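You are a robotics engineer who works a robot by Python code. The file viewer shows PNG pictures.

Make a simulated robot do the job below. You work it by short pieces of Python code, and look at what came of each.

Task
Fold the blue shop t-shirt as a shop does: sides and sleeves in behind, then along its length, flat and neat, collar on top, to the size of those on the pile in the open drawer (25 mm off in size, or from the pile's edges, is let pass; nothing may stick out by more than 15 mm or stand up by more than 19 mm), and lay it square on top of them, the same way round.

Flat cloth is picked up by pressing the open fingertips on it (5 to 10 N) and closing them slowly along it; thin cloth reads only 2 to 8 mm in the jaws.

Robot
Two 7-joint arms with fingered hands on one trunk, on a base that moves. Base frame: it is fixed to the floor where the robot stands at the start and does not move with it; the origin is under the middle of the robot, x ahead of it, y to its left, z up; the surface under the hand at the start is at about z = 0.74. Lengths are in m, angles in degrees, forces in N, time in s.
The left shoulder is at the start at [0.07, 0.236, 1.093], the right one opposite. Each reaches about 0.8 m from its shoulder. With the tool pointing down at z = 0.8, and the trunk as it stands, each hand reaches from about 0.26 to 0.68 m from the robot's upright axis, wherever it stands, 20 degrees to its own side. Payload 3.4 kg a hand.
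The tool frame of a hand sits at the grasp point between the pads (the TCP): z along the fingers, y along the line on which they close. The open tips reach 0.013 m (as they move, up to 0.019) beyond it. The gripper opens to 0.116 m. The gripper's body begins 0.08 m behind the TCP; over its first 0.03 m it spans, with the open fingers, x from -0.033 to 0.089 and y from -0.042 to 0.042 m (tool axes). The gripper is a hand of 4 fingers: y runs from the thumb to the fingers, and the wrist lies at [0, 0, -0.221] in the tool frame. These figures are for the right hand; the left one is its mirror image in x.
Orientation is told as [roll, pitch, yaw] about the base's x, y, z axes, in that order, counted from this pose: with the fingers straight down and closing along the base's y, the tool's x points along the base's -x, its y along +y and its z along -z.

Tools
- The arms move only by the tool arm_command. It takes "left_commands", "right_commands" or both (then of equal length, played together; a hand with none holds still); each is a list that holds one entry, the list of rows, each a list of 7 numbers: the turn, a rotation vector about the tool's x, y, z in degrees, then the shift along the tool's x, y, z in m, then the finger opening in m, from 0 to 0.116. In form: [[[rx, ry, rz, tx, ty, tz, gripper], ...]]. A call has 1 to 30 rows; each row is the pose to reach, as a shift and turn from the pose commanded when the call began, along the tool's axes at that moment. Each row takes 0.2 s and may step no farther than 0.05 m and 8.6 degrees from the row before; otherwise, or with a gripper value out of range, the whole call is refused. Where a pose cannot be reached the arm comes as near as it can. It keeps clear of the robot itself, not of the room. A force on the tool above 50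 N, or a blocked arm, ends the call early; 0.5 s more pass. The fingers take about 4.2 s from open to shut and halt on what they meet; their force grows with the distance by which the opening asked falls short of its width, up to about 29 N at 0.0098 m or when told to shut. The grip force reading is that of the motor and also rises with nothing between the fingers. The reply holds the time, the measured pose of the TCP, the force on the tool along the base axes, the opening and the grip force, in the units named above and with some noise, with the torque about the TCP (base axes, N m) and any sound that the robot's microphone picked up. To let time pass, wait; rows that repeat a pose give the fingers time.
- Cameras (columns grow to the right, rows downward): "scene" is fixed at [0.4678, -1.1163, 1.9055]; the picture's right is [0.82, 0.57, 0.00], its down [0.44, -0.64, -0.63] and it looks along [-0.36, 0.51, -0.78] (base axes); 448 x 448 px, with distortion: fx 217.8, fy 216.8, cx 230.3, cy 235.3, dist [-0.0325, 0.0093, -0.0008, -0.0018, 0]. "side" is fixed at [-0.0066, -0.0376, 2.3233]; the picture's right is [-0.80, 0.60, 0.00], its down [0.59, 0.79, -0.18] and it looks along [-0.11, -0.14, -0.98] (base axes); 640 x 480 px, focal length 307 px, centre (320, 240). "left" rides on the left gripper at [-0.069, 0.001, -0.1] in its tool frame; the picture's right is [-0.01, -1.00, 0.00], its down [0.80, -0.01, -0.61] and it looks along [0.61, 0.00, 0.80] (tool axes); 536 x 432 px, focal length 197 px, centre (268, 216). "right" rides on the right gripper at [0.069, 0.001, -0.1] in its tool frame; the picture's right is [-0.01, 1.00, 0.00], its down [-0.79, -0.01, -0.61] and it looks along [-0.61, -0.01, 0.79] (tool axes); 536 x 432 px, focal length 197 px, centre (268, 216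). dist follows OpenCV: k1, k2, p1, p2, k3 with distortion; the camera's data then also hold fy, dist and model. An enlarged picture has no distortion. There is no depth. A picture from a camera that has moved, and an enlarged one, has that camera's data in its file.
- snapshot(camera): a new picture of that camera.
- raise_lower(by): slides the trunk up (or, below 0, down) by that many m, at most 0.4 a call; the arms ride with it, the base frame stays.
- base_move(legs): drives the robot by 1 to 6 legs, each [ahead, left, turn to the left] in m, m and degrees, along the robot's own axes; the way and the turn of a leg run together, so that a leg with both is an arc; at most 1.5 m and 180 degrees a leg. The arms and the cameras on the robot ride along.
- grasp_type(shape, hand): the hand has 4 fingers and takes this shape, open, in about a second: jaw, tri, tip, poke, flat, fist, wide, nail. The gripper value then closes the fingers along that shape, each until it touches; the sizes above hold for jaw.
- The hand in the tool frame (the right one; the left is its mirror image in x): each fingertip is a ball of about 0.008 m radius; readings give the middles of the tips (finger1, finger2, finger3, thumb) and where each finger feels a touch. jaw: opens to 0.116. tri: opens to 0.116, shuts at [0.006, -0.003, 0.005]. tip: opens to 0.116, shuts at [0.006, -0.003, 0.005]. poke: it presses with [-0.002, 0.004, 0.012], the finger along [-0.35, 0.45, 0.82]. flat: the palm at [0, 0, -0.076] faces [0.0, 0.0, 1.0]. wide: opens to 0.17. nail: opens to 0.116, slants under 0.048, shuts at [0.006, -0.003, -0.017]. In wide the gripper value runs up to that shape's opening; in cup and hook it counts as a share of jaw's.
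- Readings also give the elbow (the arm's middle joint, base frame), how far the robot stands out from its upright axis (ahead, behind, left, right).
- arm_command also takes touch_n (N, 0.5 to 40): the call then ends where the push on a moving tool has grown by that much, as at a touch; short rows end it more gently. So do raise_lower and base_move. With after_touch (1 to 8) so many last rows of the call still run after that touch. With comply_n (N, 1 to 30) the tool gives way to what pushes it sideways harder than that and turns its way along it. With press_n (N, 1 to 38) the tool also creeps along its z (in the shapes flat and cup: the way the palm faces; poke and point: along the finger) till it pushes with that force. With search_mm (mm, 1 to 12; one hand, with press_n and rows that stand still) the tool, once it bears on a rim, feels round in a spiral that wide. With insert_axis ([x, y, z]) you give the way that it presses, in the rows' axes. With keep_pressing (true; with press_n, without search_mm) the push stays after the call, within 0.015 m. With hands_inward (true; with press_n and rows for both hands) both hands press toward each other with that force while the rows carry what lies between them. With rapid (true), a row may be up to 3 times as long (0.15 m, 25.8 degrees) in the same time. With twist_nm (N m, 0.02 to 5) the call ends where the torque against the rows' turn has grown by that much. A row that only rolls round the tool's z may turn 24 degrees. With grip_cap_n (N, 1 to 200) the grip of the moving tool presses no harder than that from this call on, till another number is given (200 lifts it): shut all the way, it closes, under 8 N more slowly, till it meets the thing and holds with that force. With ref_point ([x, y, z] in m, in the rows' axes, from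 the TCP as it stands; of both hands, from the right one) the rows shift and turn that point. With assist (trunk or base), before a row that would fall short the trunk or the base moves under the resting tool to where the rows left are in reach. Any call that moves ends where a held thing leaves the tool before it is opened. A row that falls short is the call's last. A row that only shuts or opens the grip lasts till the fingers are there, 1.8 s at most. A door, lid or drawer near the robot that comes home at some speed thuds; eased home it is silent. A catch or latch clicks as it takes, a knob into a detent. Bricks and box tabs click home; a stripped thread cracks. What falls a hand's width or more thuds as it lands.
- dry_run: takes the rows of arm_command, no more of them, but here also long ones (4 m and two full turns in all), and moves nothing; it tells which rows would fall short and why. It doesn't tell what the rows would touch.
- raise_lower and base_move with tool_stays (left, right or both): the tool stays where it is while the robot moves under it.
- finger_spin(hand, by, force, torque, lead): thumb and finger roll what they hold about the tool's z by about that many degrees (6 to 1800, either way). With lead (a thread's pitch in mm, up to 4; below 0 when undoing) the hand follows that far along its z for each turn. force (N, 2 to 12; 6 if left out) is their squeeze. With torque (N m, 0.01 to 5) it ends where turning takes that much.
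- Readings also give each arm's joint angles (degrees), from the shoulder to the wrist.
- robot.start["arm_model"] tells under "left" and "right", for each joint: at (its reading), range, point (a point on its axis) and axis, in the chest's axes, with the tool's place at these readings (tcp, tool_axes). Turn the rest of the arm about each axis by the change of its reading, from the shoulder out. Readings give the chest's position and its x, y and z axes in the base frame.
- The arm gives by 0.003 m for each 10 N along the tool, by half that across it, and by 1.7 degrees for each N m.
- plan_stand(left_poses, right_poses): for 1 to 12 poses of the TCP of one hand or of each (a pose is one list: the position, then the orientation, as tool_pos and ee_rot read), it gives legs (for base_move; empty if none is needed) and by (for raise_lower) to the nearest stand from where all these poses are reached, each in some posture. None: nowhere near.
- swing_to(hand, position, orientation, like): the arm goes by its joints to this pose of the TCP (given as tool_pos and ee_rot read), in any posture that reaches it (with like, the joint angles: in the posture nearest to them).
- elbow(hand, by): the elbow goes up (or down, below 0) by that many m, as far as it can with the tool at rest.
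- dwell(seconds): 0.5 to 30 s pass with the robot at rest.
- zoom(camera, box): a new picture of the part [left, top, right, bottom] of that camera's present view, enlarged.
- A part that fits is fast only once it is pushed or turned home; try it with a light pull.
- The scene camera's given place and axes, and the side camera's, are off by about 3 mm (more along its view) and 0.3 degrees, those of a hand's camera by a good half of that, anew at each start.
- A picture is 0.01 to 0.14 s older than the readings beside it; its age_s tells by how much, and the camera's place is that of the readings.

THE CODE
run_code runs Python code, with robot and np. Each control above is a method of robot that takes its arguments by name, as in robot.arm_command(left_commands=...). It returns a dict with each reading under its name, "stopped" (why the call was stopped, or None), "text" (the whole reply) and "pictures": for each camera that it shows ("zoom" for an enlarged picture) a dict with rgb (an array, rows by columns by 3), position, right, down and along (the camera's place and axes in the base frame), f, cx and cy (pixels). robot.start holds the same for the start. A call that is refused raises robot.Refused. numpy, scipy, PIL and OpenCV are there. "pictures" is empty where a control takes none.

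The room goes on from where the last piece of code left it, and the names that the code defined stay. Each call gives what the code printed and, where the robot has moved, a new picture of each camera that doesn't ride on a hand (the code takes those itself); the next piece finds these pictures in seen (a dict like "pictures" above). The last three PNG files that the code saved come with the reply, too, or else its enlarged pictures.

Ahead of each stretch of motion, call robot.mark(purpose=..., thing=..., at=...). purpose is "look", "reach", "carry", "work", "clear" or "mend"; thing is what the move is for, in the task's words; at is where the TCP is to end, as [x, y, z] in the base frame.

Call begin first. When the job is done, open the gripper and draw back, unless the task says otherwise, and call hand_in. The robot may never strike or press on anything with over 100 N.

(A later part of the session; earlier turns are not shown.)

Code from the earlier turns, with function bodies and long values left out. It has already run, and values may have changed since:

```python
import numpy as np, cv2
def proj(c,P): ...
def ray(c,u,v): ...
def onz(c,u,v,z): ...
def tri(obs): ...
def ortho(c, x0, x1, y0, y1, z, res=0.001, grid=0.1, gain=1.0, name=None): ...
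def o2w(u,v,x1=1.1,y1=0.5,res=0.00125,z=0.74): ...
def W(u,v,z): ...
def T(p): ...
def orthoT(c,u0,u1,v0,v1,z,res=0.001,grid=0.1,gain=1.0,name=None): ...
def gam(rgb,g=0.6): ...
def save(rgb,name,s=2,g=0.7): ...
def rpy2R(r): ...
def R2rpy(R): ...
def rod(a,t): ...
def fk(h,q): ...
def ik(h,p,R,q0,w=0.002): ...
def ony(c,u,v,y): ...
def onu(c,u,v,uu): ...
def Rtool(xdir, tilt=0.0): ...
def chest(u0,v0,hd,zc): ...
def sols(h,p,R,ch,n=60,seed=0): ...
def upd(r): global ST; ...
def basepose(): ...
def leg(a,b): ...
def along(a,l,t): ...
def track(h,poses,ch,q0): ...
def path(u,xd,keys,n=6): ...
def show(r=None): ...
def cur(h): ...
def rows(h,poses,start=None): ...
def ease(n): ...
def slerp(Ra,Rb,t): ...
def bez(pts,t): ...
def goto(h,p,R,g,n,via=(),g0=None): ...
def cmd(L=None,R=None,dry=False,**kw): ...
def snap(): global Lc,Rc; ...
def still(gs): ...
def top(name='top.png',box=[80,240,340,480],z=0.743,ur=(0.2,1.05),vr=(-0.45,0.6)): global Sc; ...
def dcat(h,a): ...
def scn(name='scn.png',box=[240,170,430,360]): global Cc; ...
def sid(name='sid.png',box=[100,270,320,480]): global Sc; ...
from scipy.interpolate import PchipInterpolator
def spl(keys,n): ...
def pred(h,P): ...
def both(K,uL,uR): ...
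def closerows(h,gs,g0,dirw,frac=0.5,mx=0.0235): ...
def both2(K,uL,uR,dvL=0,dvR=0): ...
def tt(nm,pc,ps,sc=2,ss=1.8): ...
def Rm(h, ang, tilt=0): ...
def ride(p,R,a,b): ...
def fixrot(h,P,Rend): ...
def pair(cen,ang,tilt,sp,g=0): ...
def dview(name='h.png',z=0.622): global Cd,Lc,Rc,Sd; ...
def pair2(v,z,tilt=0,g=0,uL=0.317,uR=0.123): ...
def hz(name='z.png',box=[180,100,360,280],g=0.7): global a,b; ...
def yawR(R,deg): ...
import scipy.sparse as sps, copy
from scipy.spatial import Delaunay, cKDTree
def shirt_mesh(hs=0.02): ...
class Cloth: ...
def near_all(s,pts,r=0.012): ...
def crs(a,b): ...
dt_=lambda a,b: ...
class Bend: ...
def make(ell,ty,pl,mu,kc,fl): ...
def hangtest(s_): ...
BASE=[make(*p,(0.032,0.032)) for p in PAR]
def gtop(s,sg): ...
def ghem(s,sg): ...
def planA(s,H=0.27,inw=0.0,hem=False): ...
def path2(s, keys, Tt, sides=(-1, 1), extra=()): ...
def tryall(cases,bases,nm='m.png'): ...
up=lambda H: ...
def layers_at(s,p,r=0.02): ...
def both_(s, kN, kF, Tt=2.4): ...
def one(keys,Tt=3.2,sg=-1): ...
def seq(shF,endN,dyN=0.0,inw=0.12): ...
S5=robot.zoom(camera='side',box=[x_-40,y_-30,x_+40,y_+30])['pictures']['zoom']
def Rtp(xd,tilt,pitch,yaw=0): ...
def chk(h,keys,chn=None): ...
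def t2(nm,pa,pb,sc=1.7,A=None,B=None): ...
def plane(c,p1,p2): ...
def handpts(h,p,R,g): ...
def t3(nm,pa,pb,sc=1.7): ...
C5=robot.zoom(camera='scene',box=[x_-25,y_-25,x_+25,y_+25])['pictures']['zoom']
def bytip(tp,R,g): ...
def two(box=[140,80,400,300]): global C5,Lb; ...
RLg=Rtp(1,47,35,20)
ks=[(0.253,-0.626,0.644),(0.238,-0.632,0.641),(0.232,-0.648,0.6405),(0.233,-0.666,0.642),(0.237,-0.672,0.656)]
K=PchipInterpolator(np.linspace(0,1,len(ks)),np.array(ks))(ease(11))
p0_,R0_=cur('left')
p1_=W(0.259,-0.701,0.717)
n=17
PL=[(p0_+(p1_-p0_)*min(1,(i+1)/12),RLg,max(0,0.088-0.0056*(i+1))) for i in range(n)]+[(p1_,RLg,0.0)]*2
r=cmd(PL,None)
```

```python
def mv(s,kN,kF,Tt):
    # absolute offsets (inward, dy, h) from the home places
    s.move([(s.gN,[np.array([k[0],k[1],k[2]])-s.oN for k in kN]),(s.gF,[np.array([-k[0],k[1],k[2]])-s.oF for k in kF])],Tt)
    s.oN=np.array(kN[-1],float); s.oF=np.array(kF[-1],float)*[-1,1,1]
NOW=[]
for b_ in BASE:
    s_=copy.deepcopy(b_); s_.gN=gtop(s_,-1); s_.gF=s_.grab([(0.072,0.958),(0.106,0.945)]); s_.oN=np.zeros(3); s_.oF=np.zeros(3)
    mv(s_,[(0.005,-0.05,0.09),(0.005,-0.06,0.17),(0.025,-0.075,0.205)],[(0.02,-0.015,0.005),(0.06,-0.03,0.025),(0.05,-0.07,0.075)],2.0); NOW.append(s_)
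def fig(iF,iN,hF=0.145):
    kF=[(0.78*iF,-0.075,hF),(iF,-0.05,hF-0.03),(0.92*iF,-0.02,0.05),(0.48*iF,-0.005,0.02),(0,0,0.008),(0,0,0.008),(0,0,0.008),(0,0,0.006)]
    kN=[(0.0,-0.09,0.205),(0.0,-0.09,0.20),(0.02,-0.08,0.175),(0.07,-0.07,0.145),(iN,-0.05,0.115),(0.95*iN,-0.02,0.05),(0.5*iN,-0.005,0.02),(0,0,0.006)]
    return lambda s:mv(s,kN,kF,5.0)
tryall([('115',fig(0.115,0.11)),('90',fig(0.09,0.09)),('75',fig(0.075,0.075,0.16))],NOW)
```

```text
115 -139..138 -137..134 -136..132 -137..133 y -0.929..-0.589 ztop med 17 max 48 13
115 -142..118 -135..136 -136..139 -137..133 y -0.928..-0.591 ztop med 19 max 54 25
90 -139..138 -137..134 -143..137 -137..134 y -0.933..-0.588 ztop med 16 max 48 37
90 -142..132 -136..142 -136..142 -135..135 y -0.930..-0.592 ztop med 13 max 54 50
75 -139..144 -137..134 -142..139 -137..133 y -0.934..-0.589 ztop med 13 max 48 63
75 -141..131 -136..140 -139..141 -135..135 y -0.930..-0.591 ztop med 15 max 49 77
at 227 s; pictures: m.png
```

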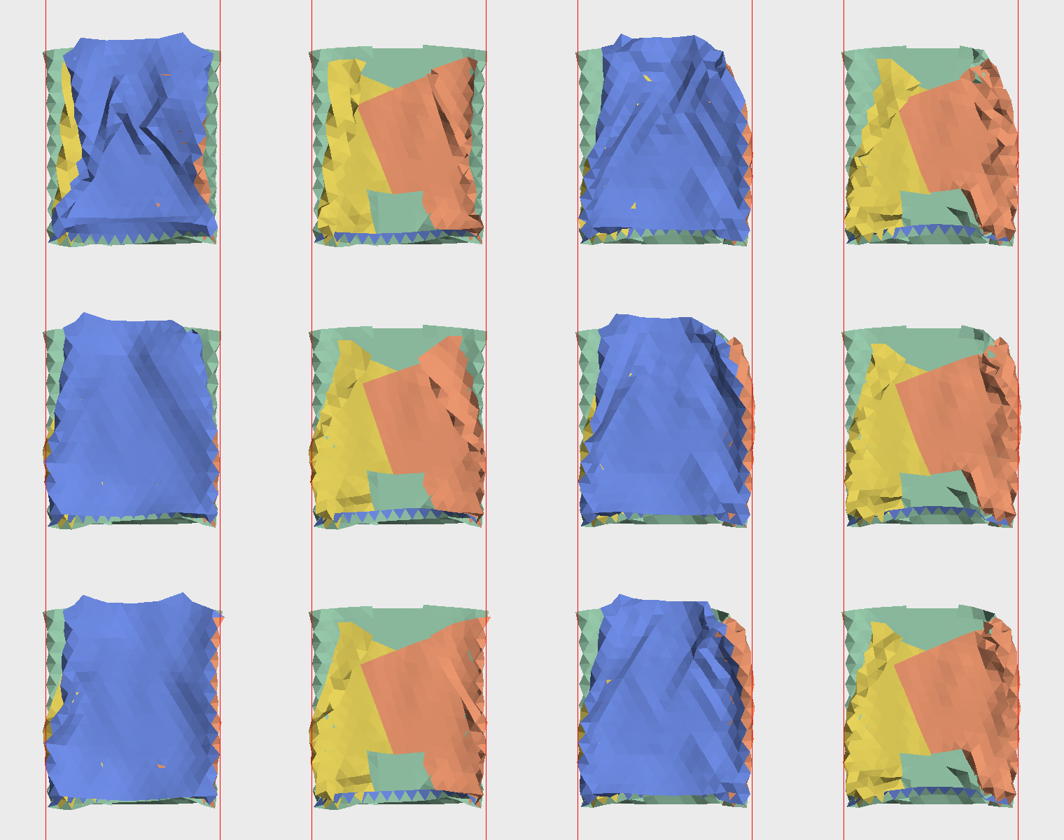

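```python
def flow(h,keys,n,xd,g=0.0):
    # keys: (u,v,z,tilt,pitch,yaw); the first is the present pose
    k=np.array(keys,float); s=np.r_[0,np.cumsum(np.linalg.norm(np.diff(k[:,:3],axis=0),axis=1)+0.03)]; s/=s[-1]
    K=PchipInterpolator(np.linspace(0,1,len(k)),k)(ease(n)); return [(W(*q[:3]),Rtp(xd,*q[3:6]),g) for q in K]
kL=[(0.259,-0.701,0.717,47,35,20),(0.240,-0.705,0.762,40,30,13),(0.224,-0.698,0.786,34,27,8),(0.215,-0.676,0.757,30,25,4),(0.220,-0.653,0.698,25,22,0)]
kR=[(0.1456,-0.697,0.839,0,0,0),(0.128,-0.71,0.842,-6,-5,0),(0.115,-0.718,0.84,-12,-10,0),(0.115,-0.718,0.833,-15,-12,0),(0.125,-0.712,0.81,-15,-12,0)]
PL=flow('left',kL,16,1); PR=flow('right',kR,16,-1)
pred('left',PL); pred('right',PR); tx=cmd(PL,PR,dry=True)['text']; print(tx[:300])
def gap(PL,PR):
    def cloud(h,p,R):
        sx=-1 if h=='left' else 1; o=[]
        for z_,hw in ((0,0.012),(-0.025,0.034),(-0.05,0.051),(-0.08,0.042),(-0.11,0.042),(-0.16,0.04),(-0.22,0.045)):
            o+=[(a,b,z_) for a in (-0.03,0,0.03) for b in (-hw,0,hw)]
        o+=[(sx*a,b,z_) for a in (0.05,0.07,0.09) for b in (-0.02,0.02) for z_ in (-0.085,-0.125)]+[(-sx*0.055,b,z_) for b in (-0.015,0.015) for z_ in (-0.09,-0.13)]
        return p+np.array(o)@R.T
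    return [round(float(cKDTree(cloud('left',a[0],a[1])).query(cloud('right',b[0],b[1]))[0].min()),3) for a,b in zip(PL,PR)]
print(gap(PL,PR))
```

```text
left elbow u max 0.549 err 0.0 last q [ 28.  63. -78. 128.  21. -45.  78.] [ 0.541 -0.415  0.99 ]
right elbow u max -0.148 err 0.0 last q [  90.   20. -107.   94.  -73.   64.   73.] [-0.201 -0.697  1.112]
every row is in reach
left fingertips at the last pose, as now bent (base frame): [[-0.05, -0.687, 0.706], [-0.018, -0.702, 0.692], [-0.015, -0.689, 0.686], [-0.047, -0.674, 0.699]]
right fingertips at the last pose, as now bent (base frame): [[-0.157, -0.696, 0.806], [-0.124, -0.711, 0.814], [-0.12
[0.041, 0.042, 0.04, 0.038, 0.038, 0.041, 0.044, 0.043, 0.042, 0.044, 0.047, 0.051, 0.054, 0.058, 0.062, 0.066]
at 227 s; pictures: scene, side
```

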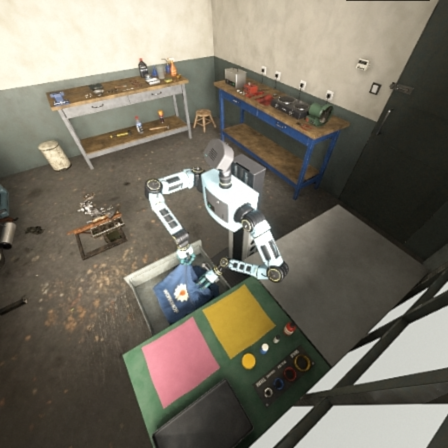

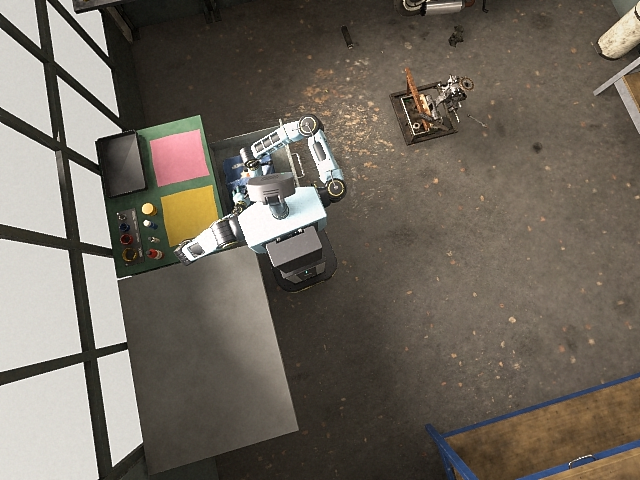

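```python
robot.mark(purpose='mend',thing='blue shop t-shirt',at=list(PL[-1][0]))
r=cmd(PL[:9],PR[:9]); show()
def look(nm='z.png'):
    global C5,S5
    snap(); pc_=proj(seen['scene'],W(0.21,-0.76,0.66)); a_,b_=int(pc_[0]),int(pc_[1])
    C5=robot.zoom(camera='scene',box=[a_-42,b_-42,a_+42,b_+42])['pictures']['zoom']
    pc_=proj(seen['side'],W(0.22,-0.76,0.66)); a_,b_=int(pc_[0]),int(pc_[1])
    S5=robot.zoom(camera='side',box=[a_-50,b_-45,a_+50,b_+45])['pictures']['zoom']
    f=lambda im:cv2.resize(im,(int(im.shape[1]*560/im.shape[0]),560),interpolation=cv2.INTER_CUBIC)
    save(np.hstack([f(C5['rgb']),f(S5['rgb']),f(Lc['rgb'][:330,90:450])]),nm,1.0,0.7)
look()
```

```text
t 229.3 stopped None base [  0.061  -0.324 -83.1  ] chest z 1.1215 out [0.49, 0.26, 0.54, 0.38]
left T [ 0.2199 -0.6925  0.7821] rot [32.9, -26.4, 164.9] F [ 0.5 -0.2 -1.4] w 0.0129 gf 28.7 elb [ 0.548 -0.412  1.006] q [ 28.  66. -70. 139.  17. -52.  90.]
right T [ 0.1151 -0.7177  0.8384] rot [13.3, -10.6, -21.3] F [-0.9 -0.8  0.4] w 0.0092 gf 29.1 elb [-0.211 -0.696  1.13 ] q [  94.   22. -106.   98.  -73.   67.   75.]
at 230 s; pictures: scene, side, z.png
```

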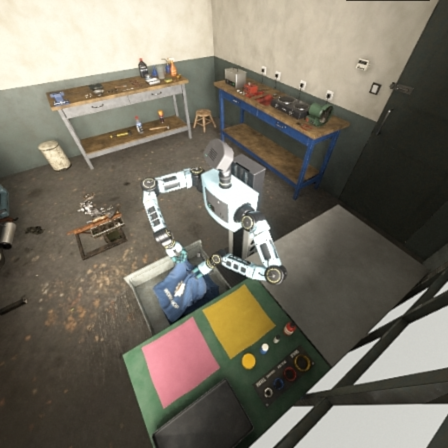

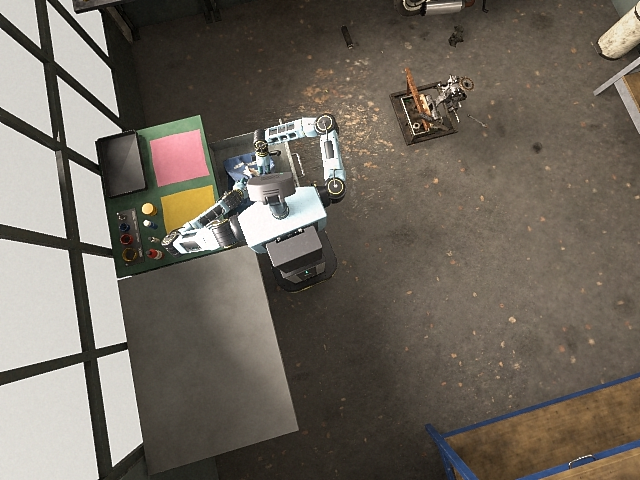

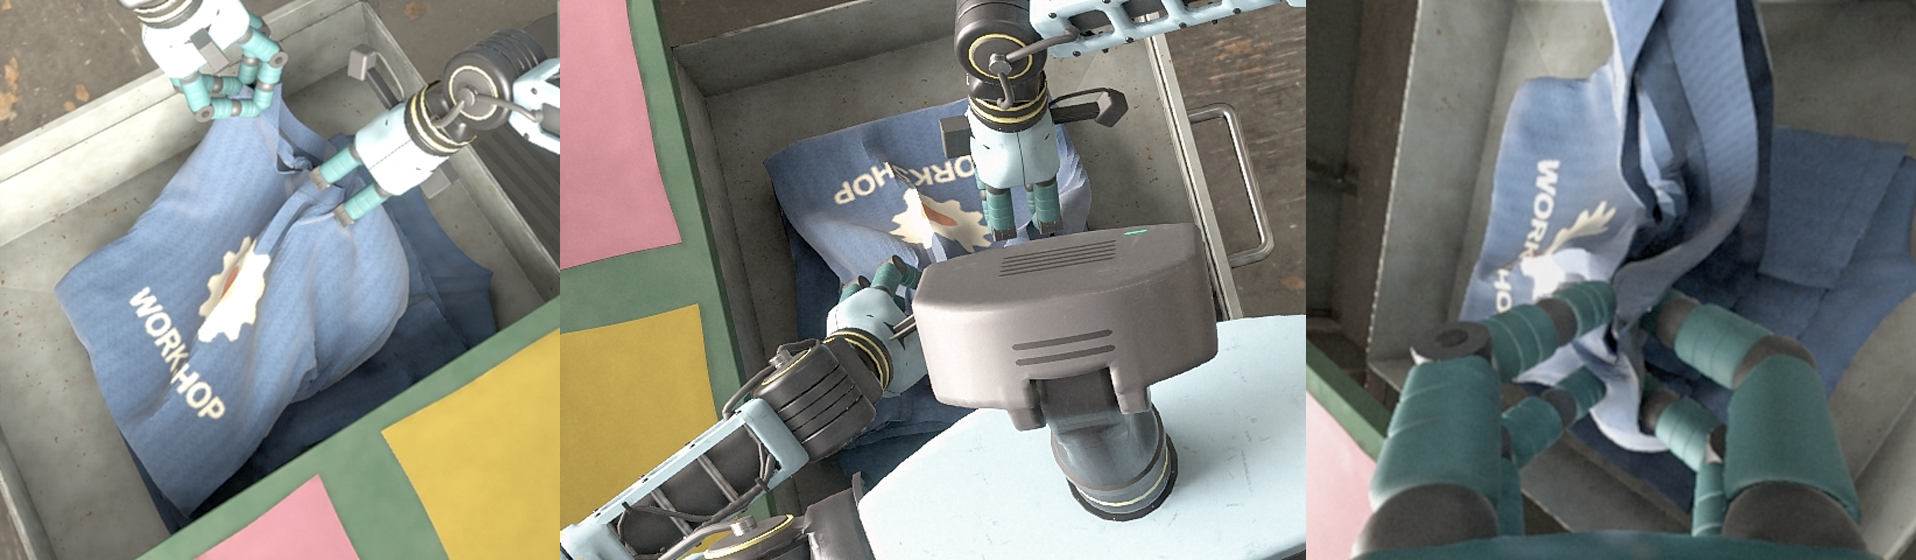

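```python
pc_=proj(seen['scene'],W(0.27,-0.80,0.66)); a_,b_=int(pc_[0]),int(pc_[1])
C6=robot.zoom(camera='scene',box=[a_-30,b_-30,a_+30,b_+30])['pictures']['zoom']
pc_=proj(seen['side'],W(0.30,-0.78,0.64)); a_,b_=int(pc_[0]),int(pc_[1])
S6=robot.zoom(camera='side',box=[a_-40,b_-42,a_+40,b_+42])['pictures']['zoom']
save(C6['rgb'],'c.png',2,0.6)
orthoT(S6,0.1,0.42,-1.0,-0.56,0.63,res=0.0005,grid=0.05,gain=2.0,name='o.png');
```

```text
at 230 s; pictures: c.png, o.png
```

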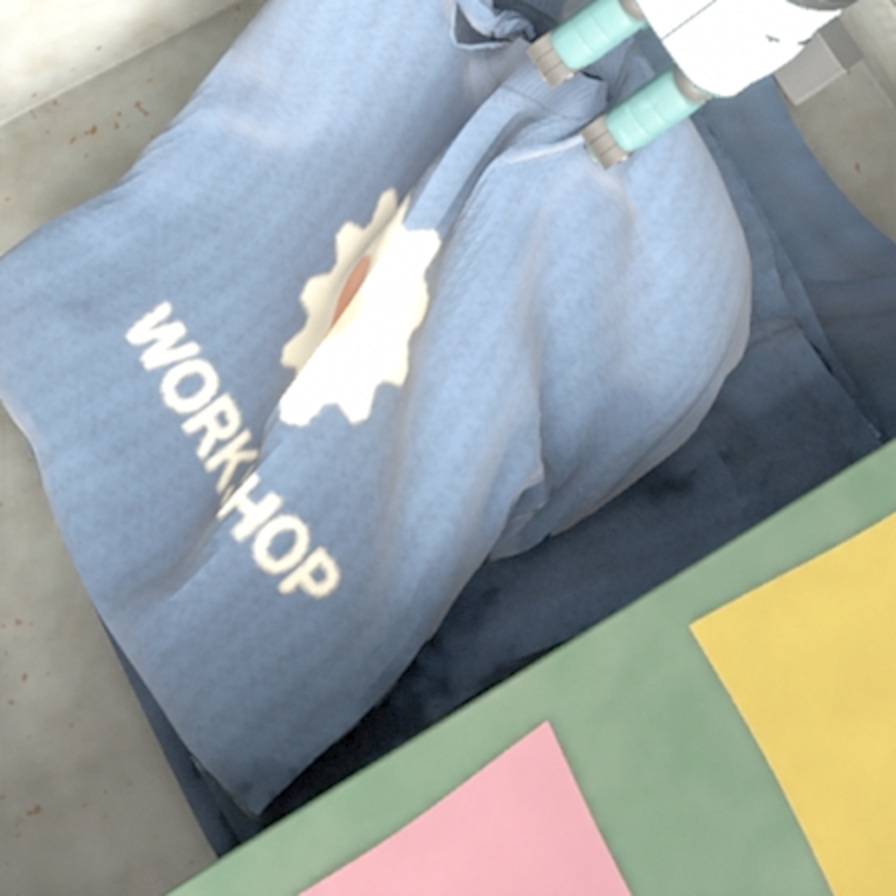

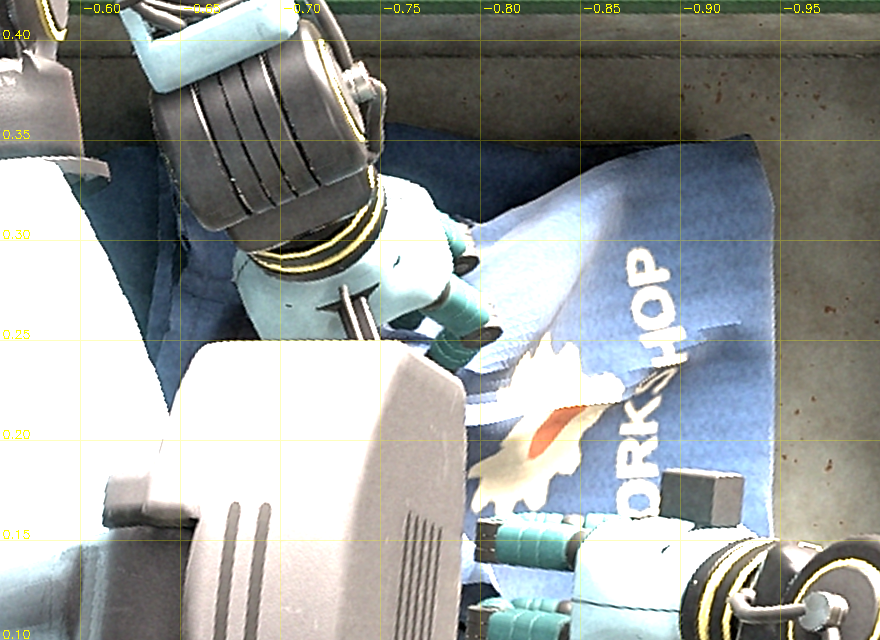

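```python
kL=[(0.2199,-0.6925,0.7821,33,26.4,6.3),(0.214,-0.676,0.752,29,24,3),(0.216,-0.657,0.700,24,21,0),(0.232,-0.646,0.670,18,15,-5),(0.262,-0.639,0.657,12,8,-12)]
kR=[(0.1151,-0.7177,0.8384,-13.3,-10.6,0),(0.116,-0.717,0.83,-15,-12,0),(0.123,-0.712,0.808,-17,-13,0),(0.134,-0.708,0.79,-18,-14,0),(0.155,-0.702,0.772,-19,-15,0)]
PL=flow('left',kL,15,1); PR=flow('right',kR,15,-1)
print(gap(PL,PR)); print(cmd(PL,PR,dry=True)['text'][:120]); print(handpts('left',*PL[-1]))
robot.mark(purpose='mend',thing='blue shop t-shirt',at=list(PL[-1][0]))
r=cmd(PL,PR); show(); look()
```

```text
[0.042, 0.043, 0.042, 0.043, 0.046, 0.052, 0.058, 0.062, 0.065, 0.067, 0.068, 0.067, 0.067, 0.066, 0.066]
every row is in reach
left fingertips at the last pose, as now bent (base frame): [[-0.006, -0.685, 0.659], [0.024, -0.7
{'tip+': [0.278, -0.651, 0.651], 'tip-': [0.281, -0.636, 0.648], 'tip+b': [0.241, -0.644, 0.656], 'tip-b': [0.244, -0.628, 0.653], 'kn+': [0.288, -0.685, 0.712], 'kn-': [0.306, -0.587, 0.691], 'kn+b': [0.236, -0.674, 0.72], 'kn-b': [0.254, -0.576, 0.699], 'cam': [0.192, -0.603, 0.766], 'box': [0.335, -0.631, 0.756], 'wrist': [0.301, -0.6, 0.871]}
t 233.1 stopped stopped in row 13 (right hand): the held thing left the tool; the commanded pose is now the measured one base [  0.061  -0.324 -83.1  ] chest z 1.122 out [0.5, 0.26, 0.52, 0.36]
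left T [ 0.2485 -0.6407  0.66  ] rot [14.3, -10.8, 149.9] F [ 0.4 -0.5  0.1] w 0.0129 gf 29.5 elb [ 0.533 -0.439  0.99 ] q [ 35.  59. -83. 121.  37. -54.  57.]
right T [ 0.1452 -0.7044  0.7792] rot [18.7, -14.4, -21.6] F [-1.5 -0.2  0.8] w 0.0 gf 20.6 elb [-0.185 -0.697  1.085] q [  84.   16. -107.   88.  -72.   62.   69.]
at 234 s; pictures: scene, side, z.png
```

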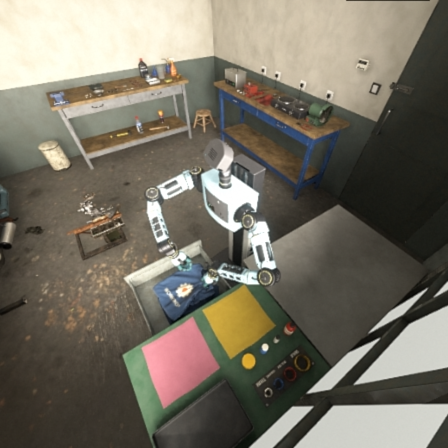

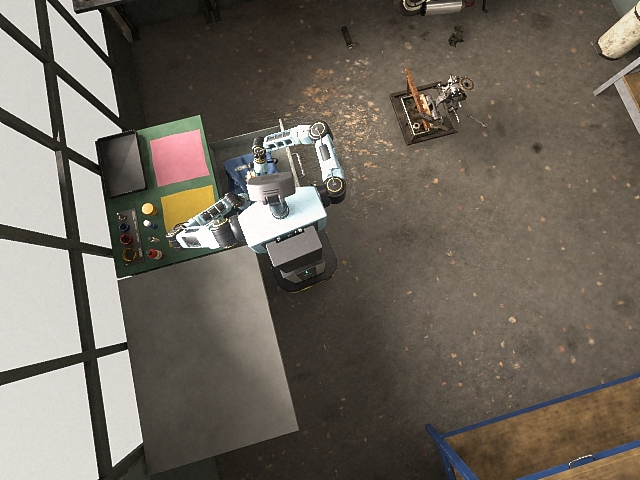

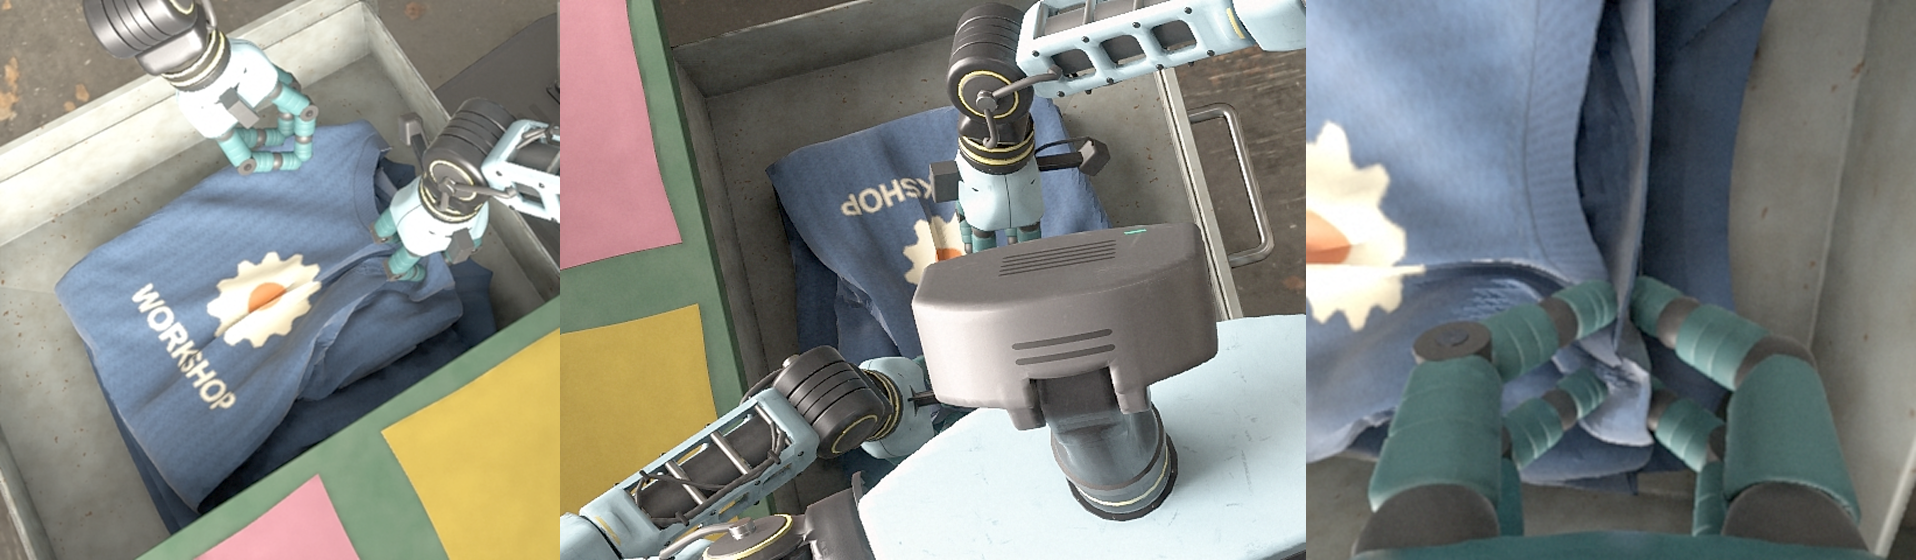

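```python
def big(nm='c.png',g=0.65):
    global C5
    pc_=proj(seen['scene'],W(0.2,-0.76,0.64)); a_,b_=int(pc_[0]),int(pc_[1])
    C5=robot.zoom(camera='scene',box=[a_-38,b_-38,a_+38,b_+38])['pictures']['zoom']; save(C5['rgb'],nm,2.2,g)
big(); save(Rc['rgb'][:340,60:480],'r.png',2.4,0.7); dview()
```

```text
at 238 s; pictures: c.png, r.png, h.png
```

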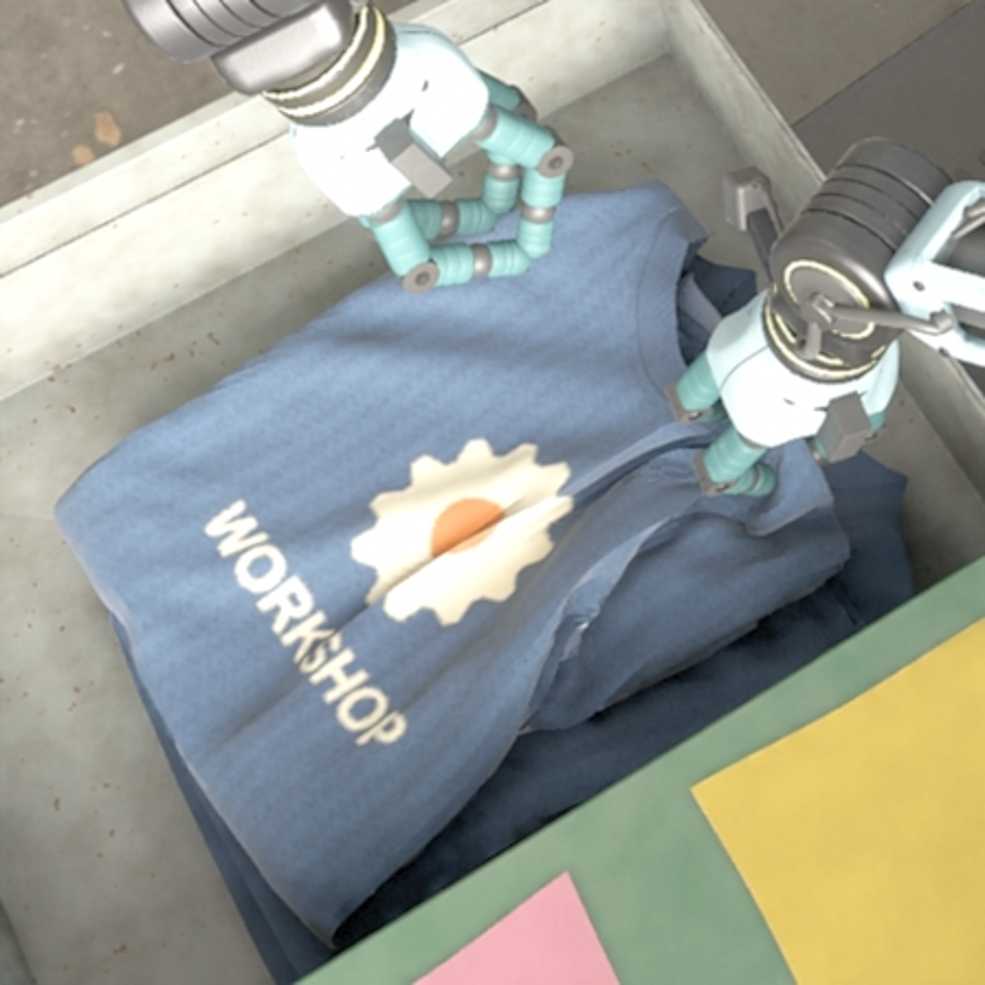

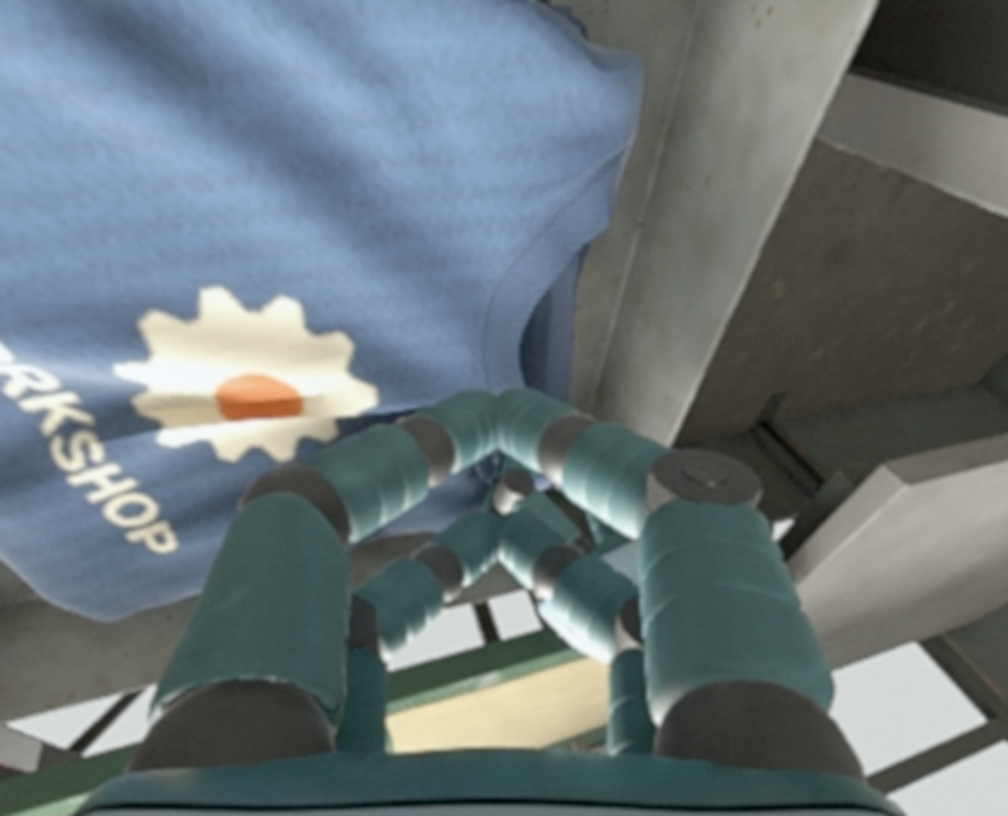

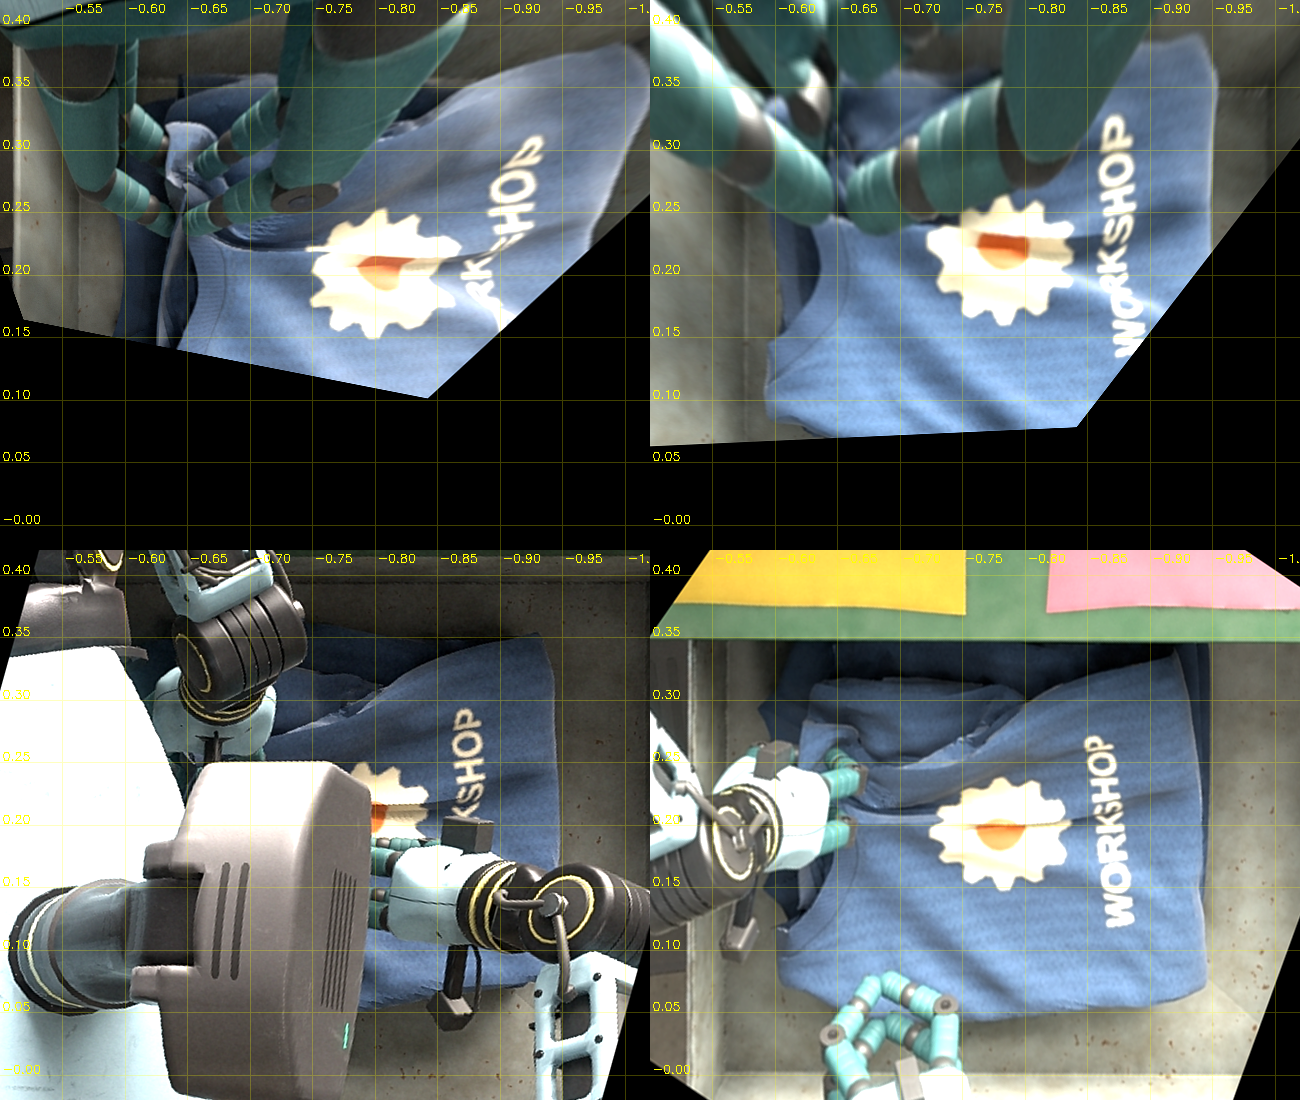

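```python
kL=[(0.2485,-0.6407,0.66,14.3,10.8,-8.8),(0.27,-0.640,0.655,11,6,-13),(0.292,-0.638,0.652,8,0,-16)]
PL=flow('left',kL,10,1); PR=goto('right',W(0.085,-0.745,0.80),Rtool(-1,0),0.0,10)
print(gap(PL,PR)); print(cmd(PL,PR,dry=True)['text'][:60])
robot.mark(purpose='mend',thing='blue shop t-shirt',at=list(PL[-1][0]))
r=cmd(PL,PR); show(); big(); dview()
```

```text
[0.071, 0.076, 0.082, 0.09, 0.099, 0.108, 0.118, 0.126, 0.133, 0.139]
every row is in reach
left fingertips at the last pose, as n
t 243.7 stopped None base [  0.061  -0.324 -83.1  ] chest z 1.122 out [0.47, 0.26, 0.52, 0.36]
left T [ 0.292  -0.6382  0.6519] rot [8.1, 0.1, 142.8] F [-0.5 -0.7  0.3] w 0.0129 gf 29.4 elb [ 0.532 -0.45   0.994] q [ 39.  58. -86. 119.  40. -64.  47.]
right T [ 0.0851 -0.7452  0.8005] rot [0.0, -0.2, -21.1] F [-0.4  0.3  0.3] w 0.0109 gf 5.7 elb [-0.194 -0.698  1.143] q [  97.   18. -115.  100.  -87.   66.   87.]
at 244 s; pictures: scene, side, c.png, h.png
```

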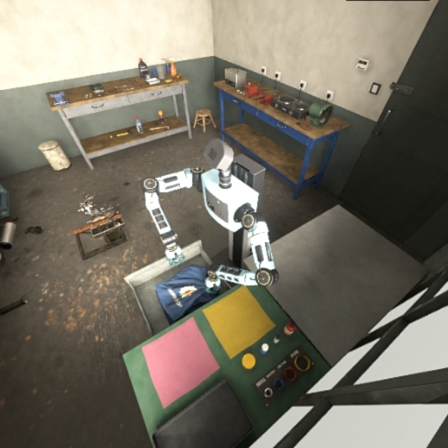

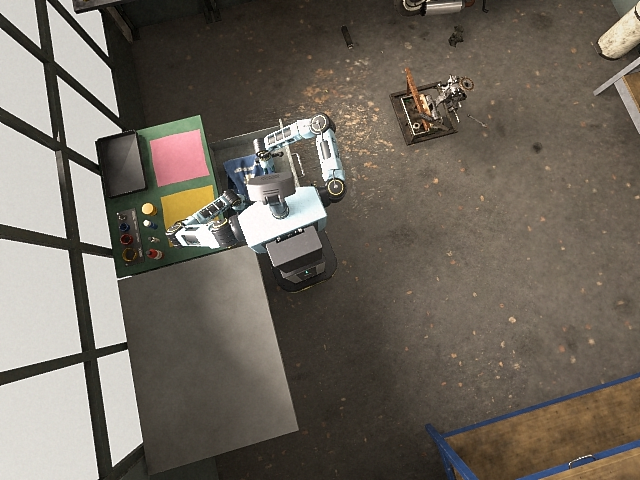

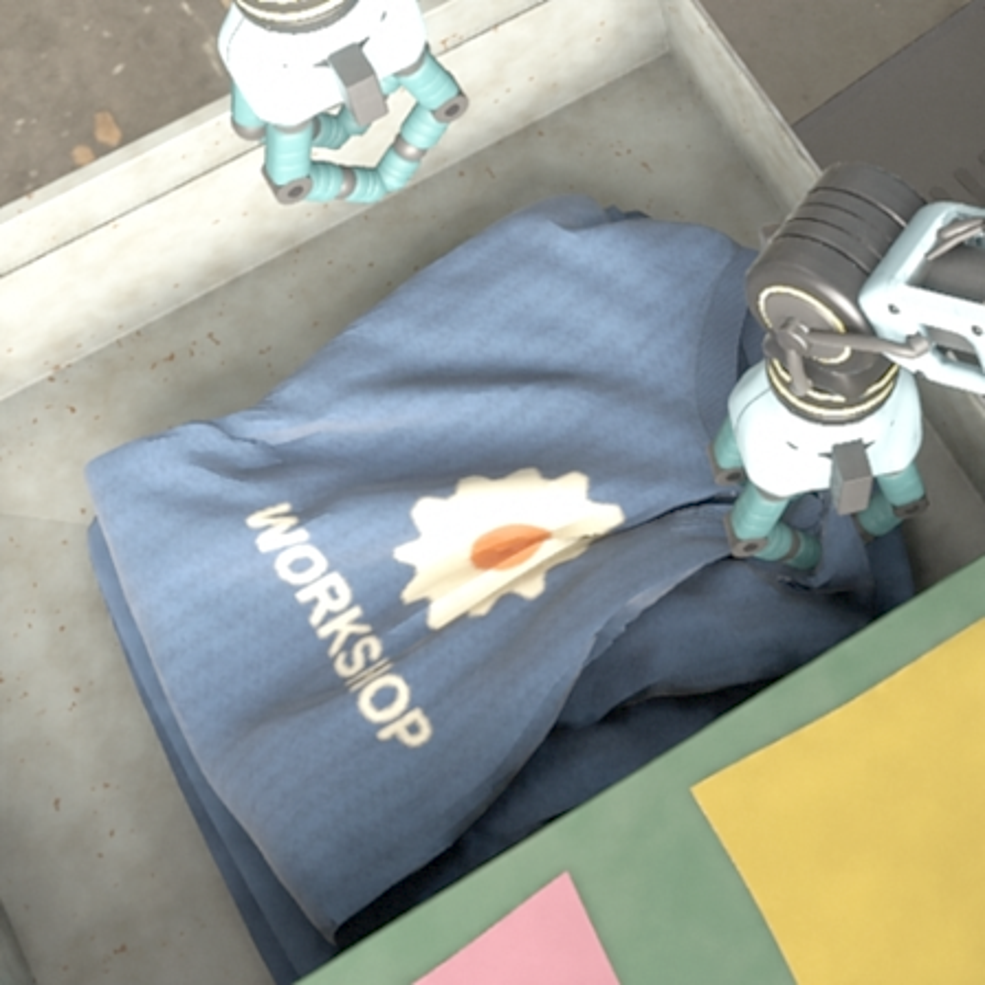

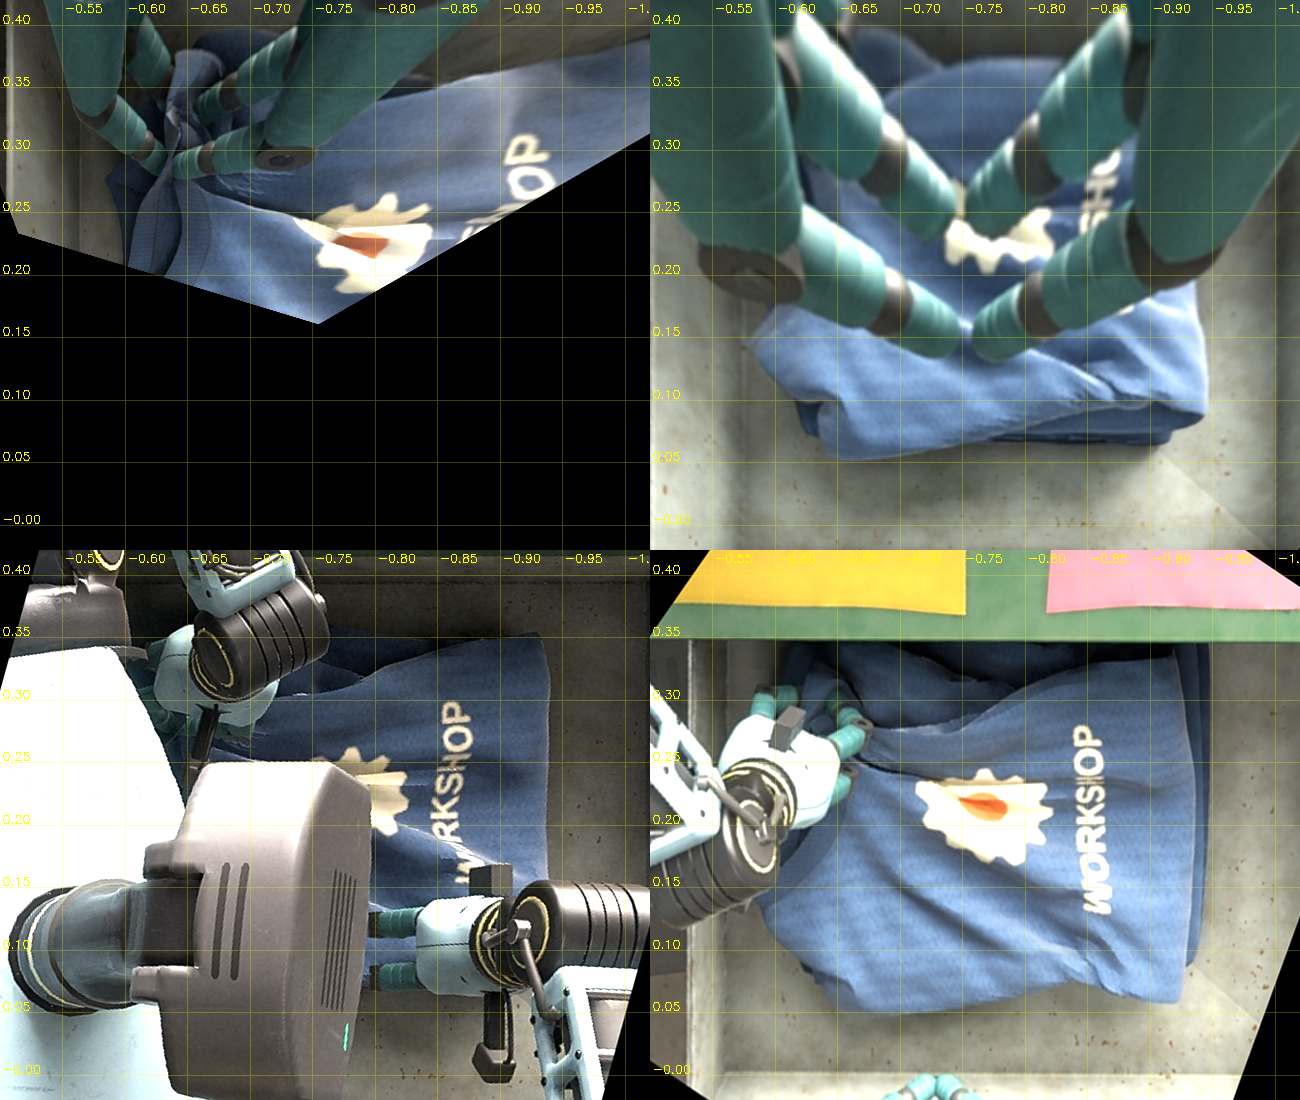

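```python
PL=goto('left',W(0.296,-0.674,0.655),Rtp(1,12,0,-12),0.0,7)
robot.mark(purpose='mend',thing='blue shop t-shirt',at=list(PL[-1][0]))
r=cmd(PL,None); show(); big(); dview(); hz(box=[150,60,400,300])
```

```text
t 246.6 stopped None base [  0.061  -0.324 -83.1  ] chest z 1.122 out [0.47, 0.26, 0.52, 0.36]
left T [ 0.2957 -0.6737  0.6553] rot [12.0, -0.1, 146.5] F [ 0.2  0.7 -0.1] w 0.0129 gf 29.4 elb [ 0.527 -0.456  0.991] q [ 40.  57. -83. 115.  39. -62.  49.]
right T [ 0.0852 -0.7452  0.8004] rot [0.0, -0.2, -21.1] F [-0.4  0.3  0. ] w 0.0112 gf 2.9 elb [-0.194 -0.698  1.143] q [  97.   18. -115.  100.  -87.   66.   87.]
at 248 s; pictures: scene, side, c.png, h.png, z.png
```

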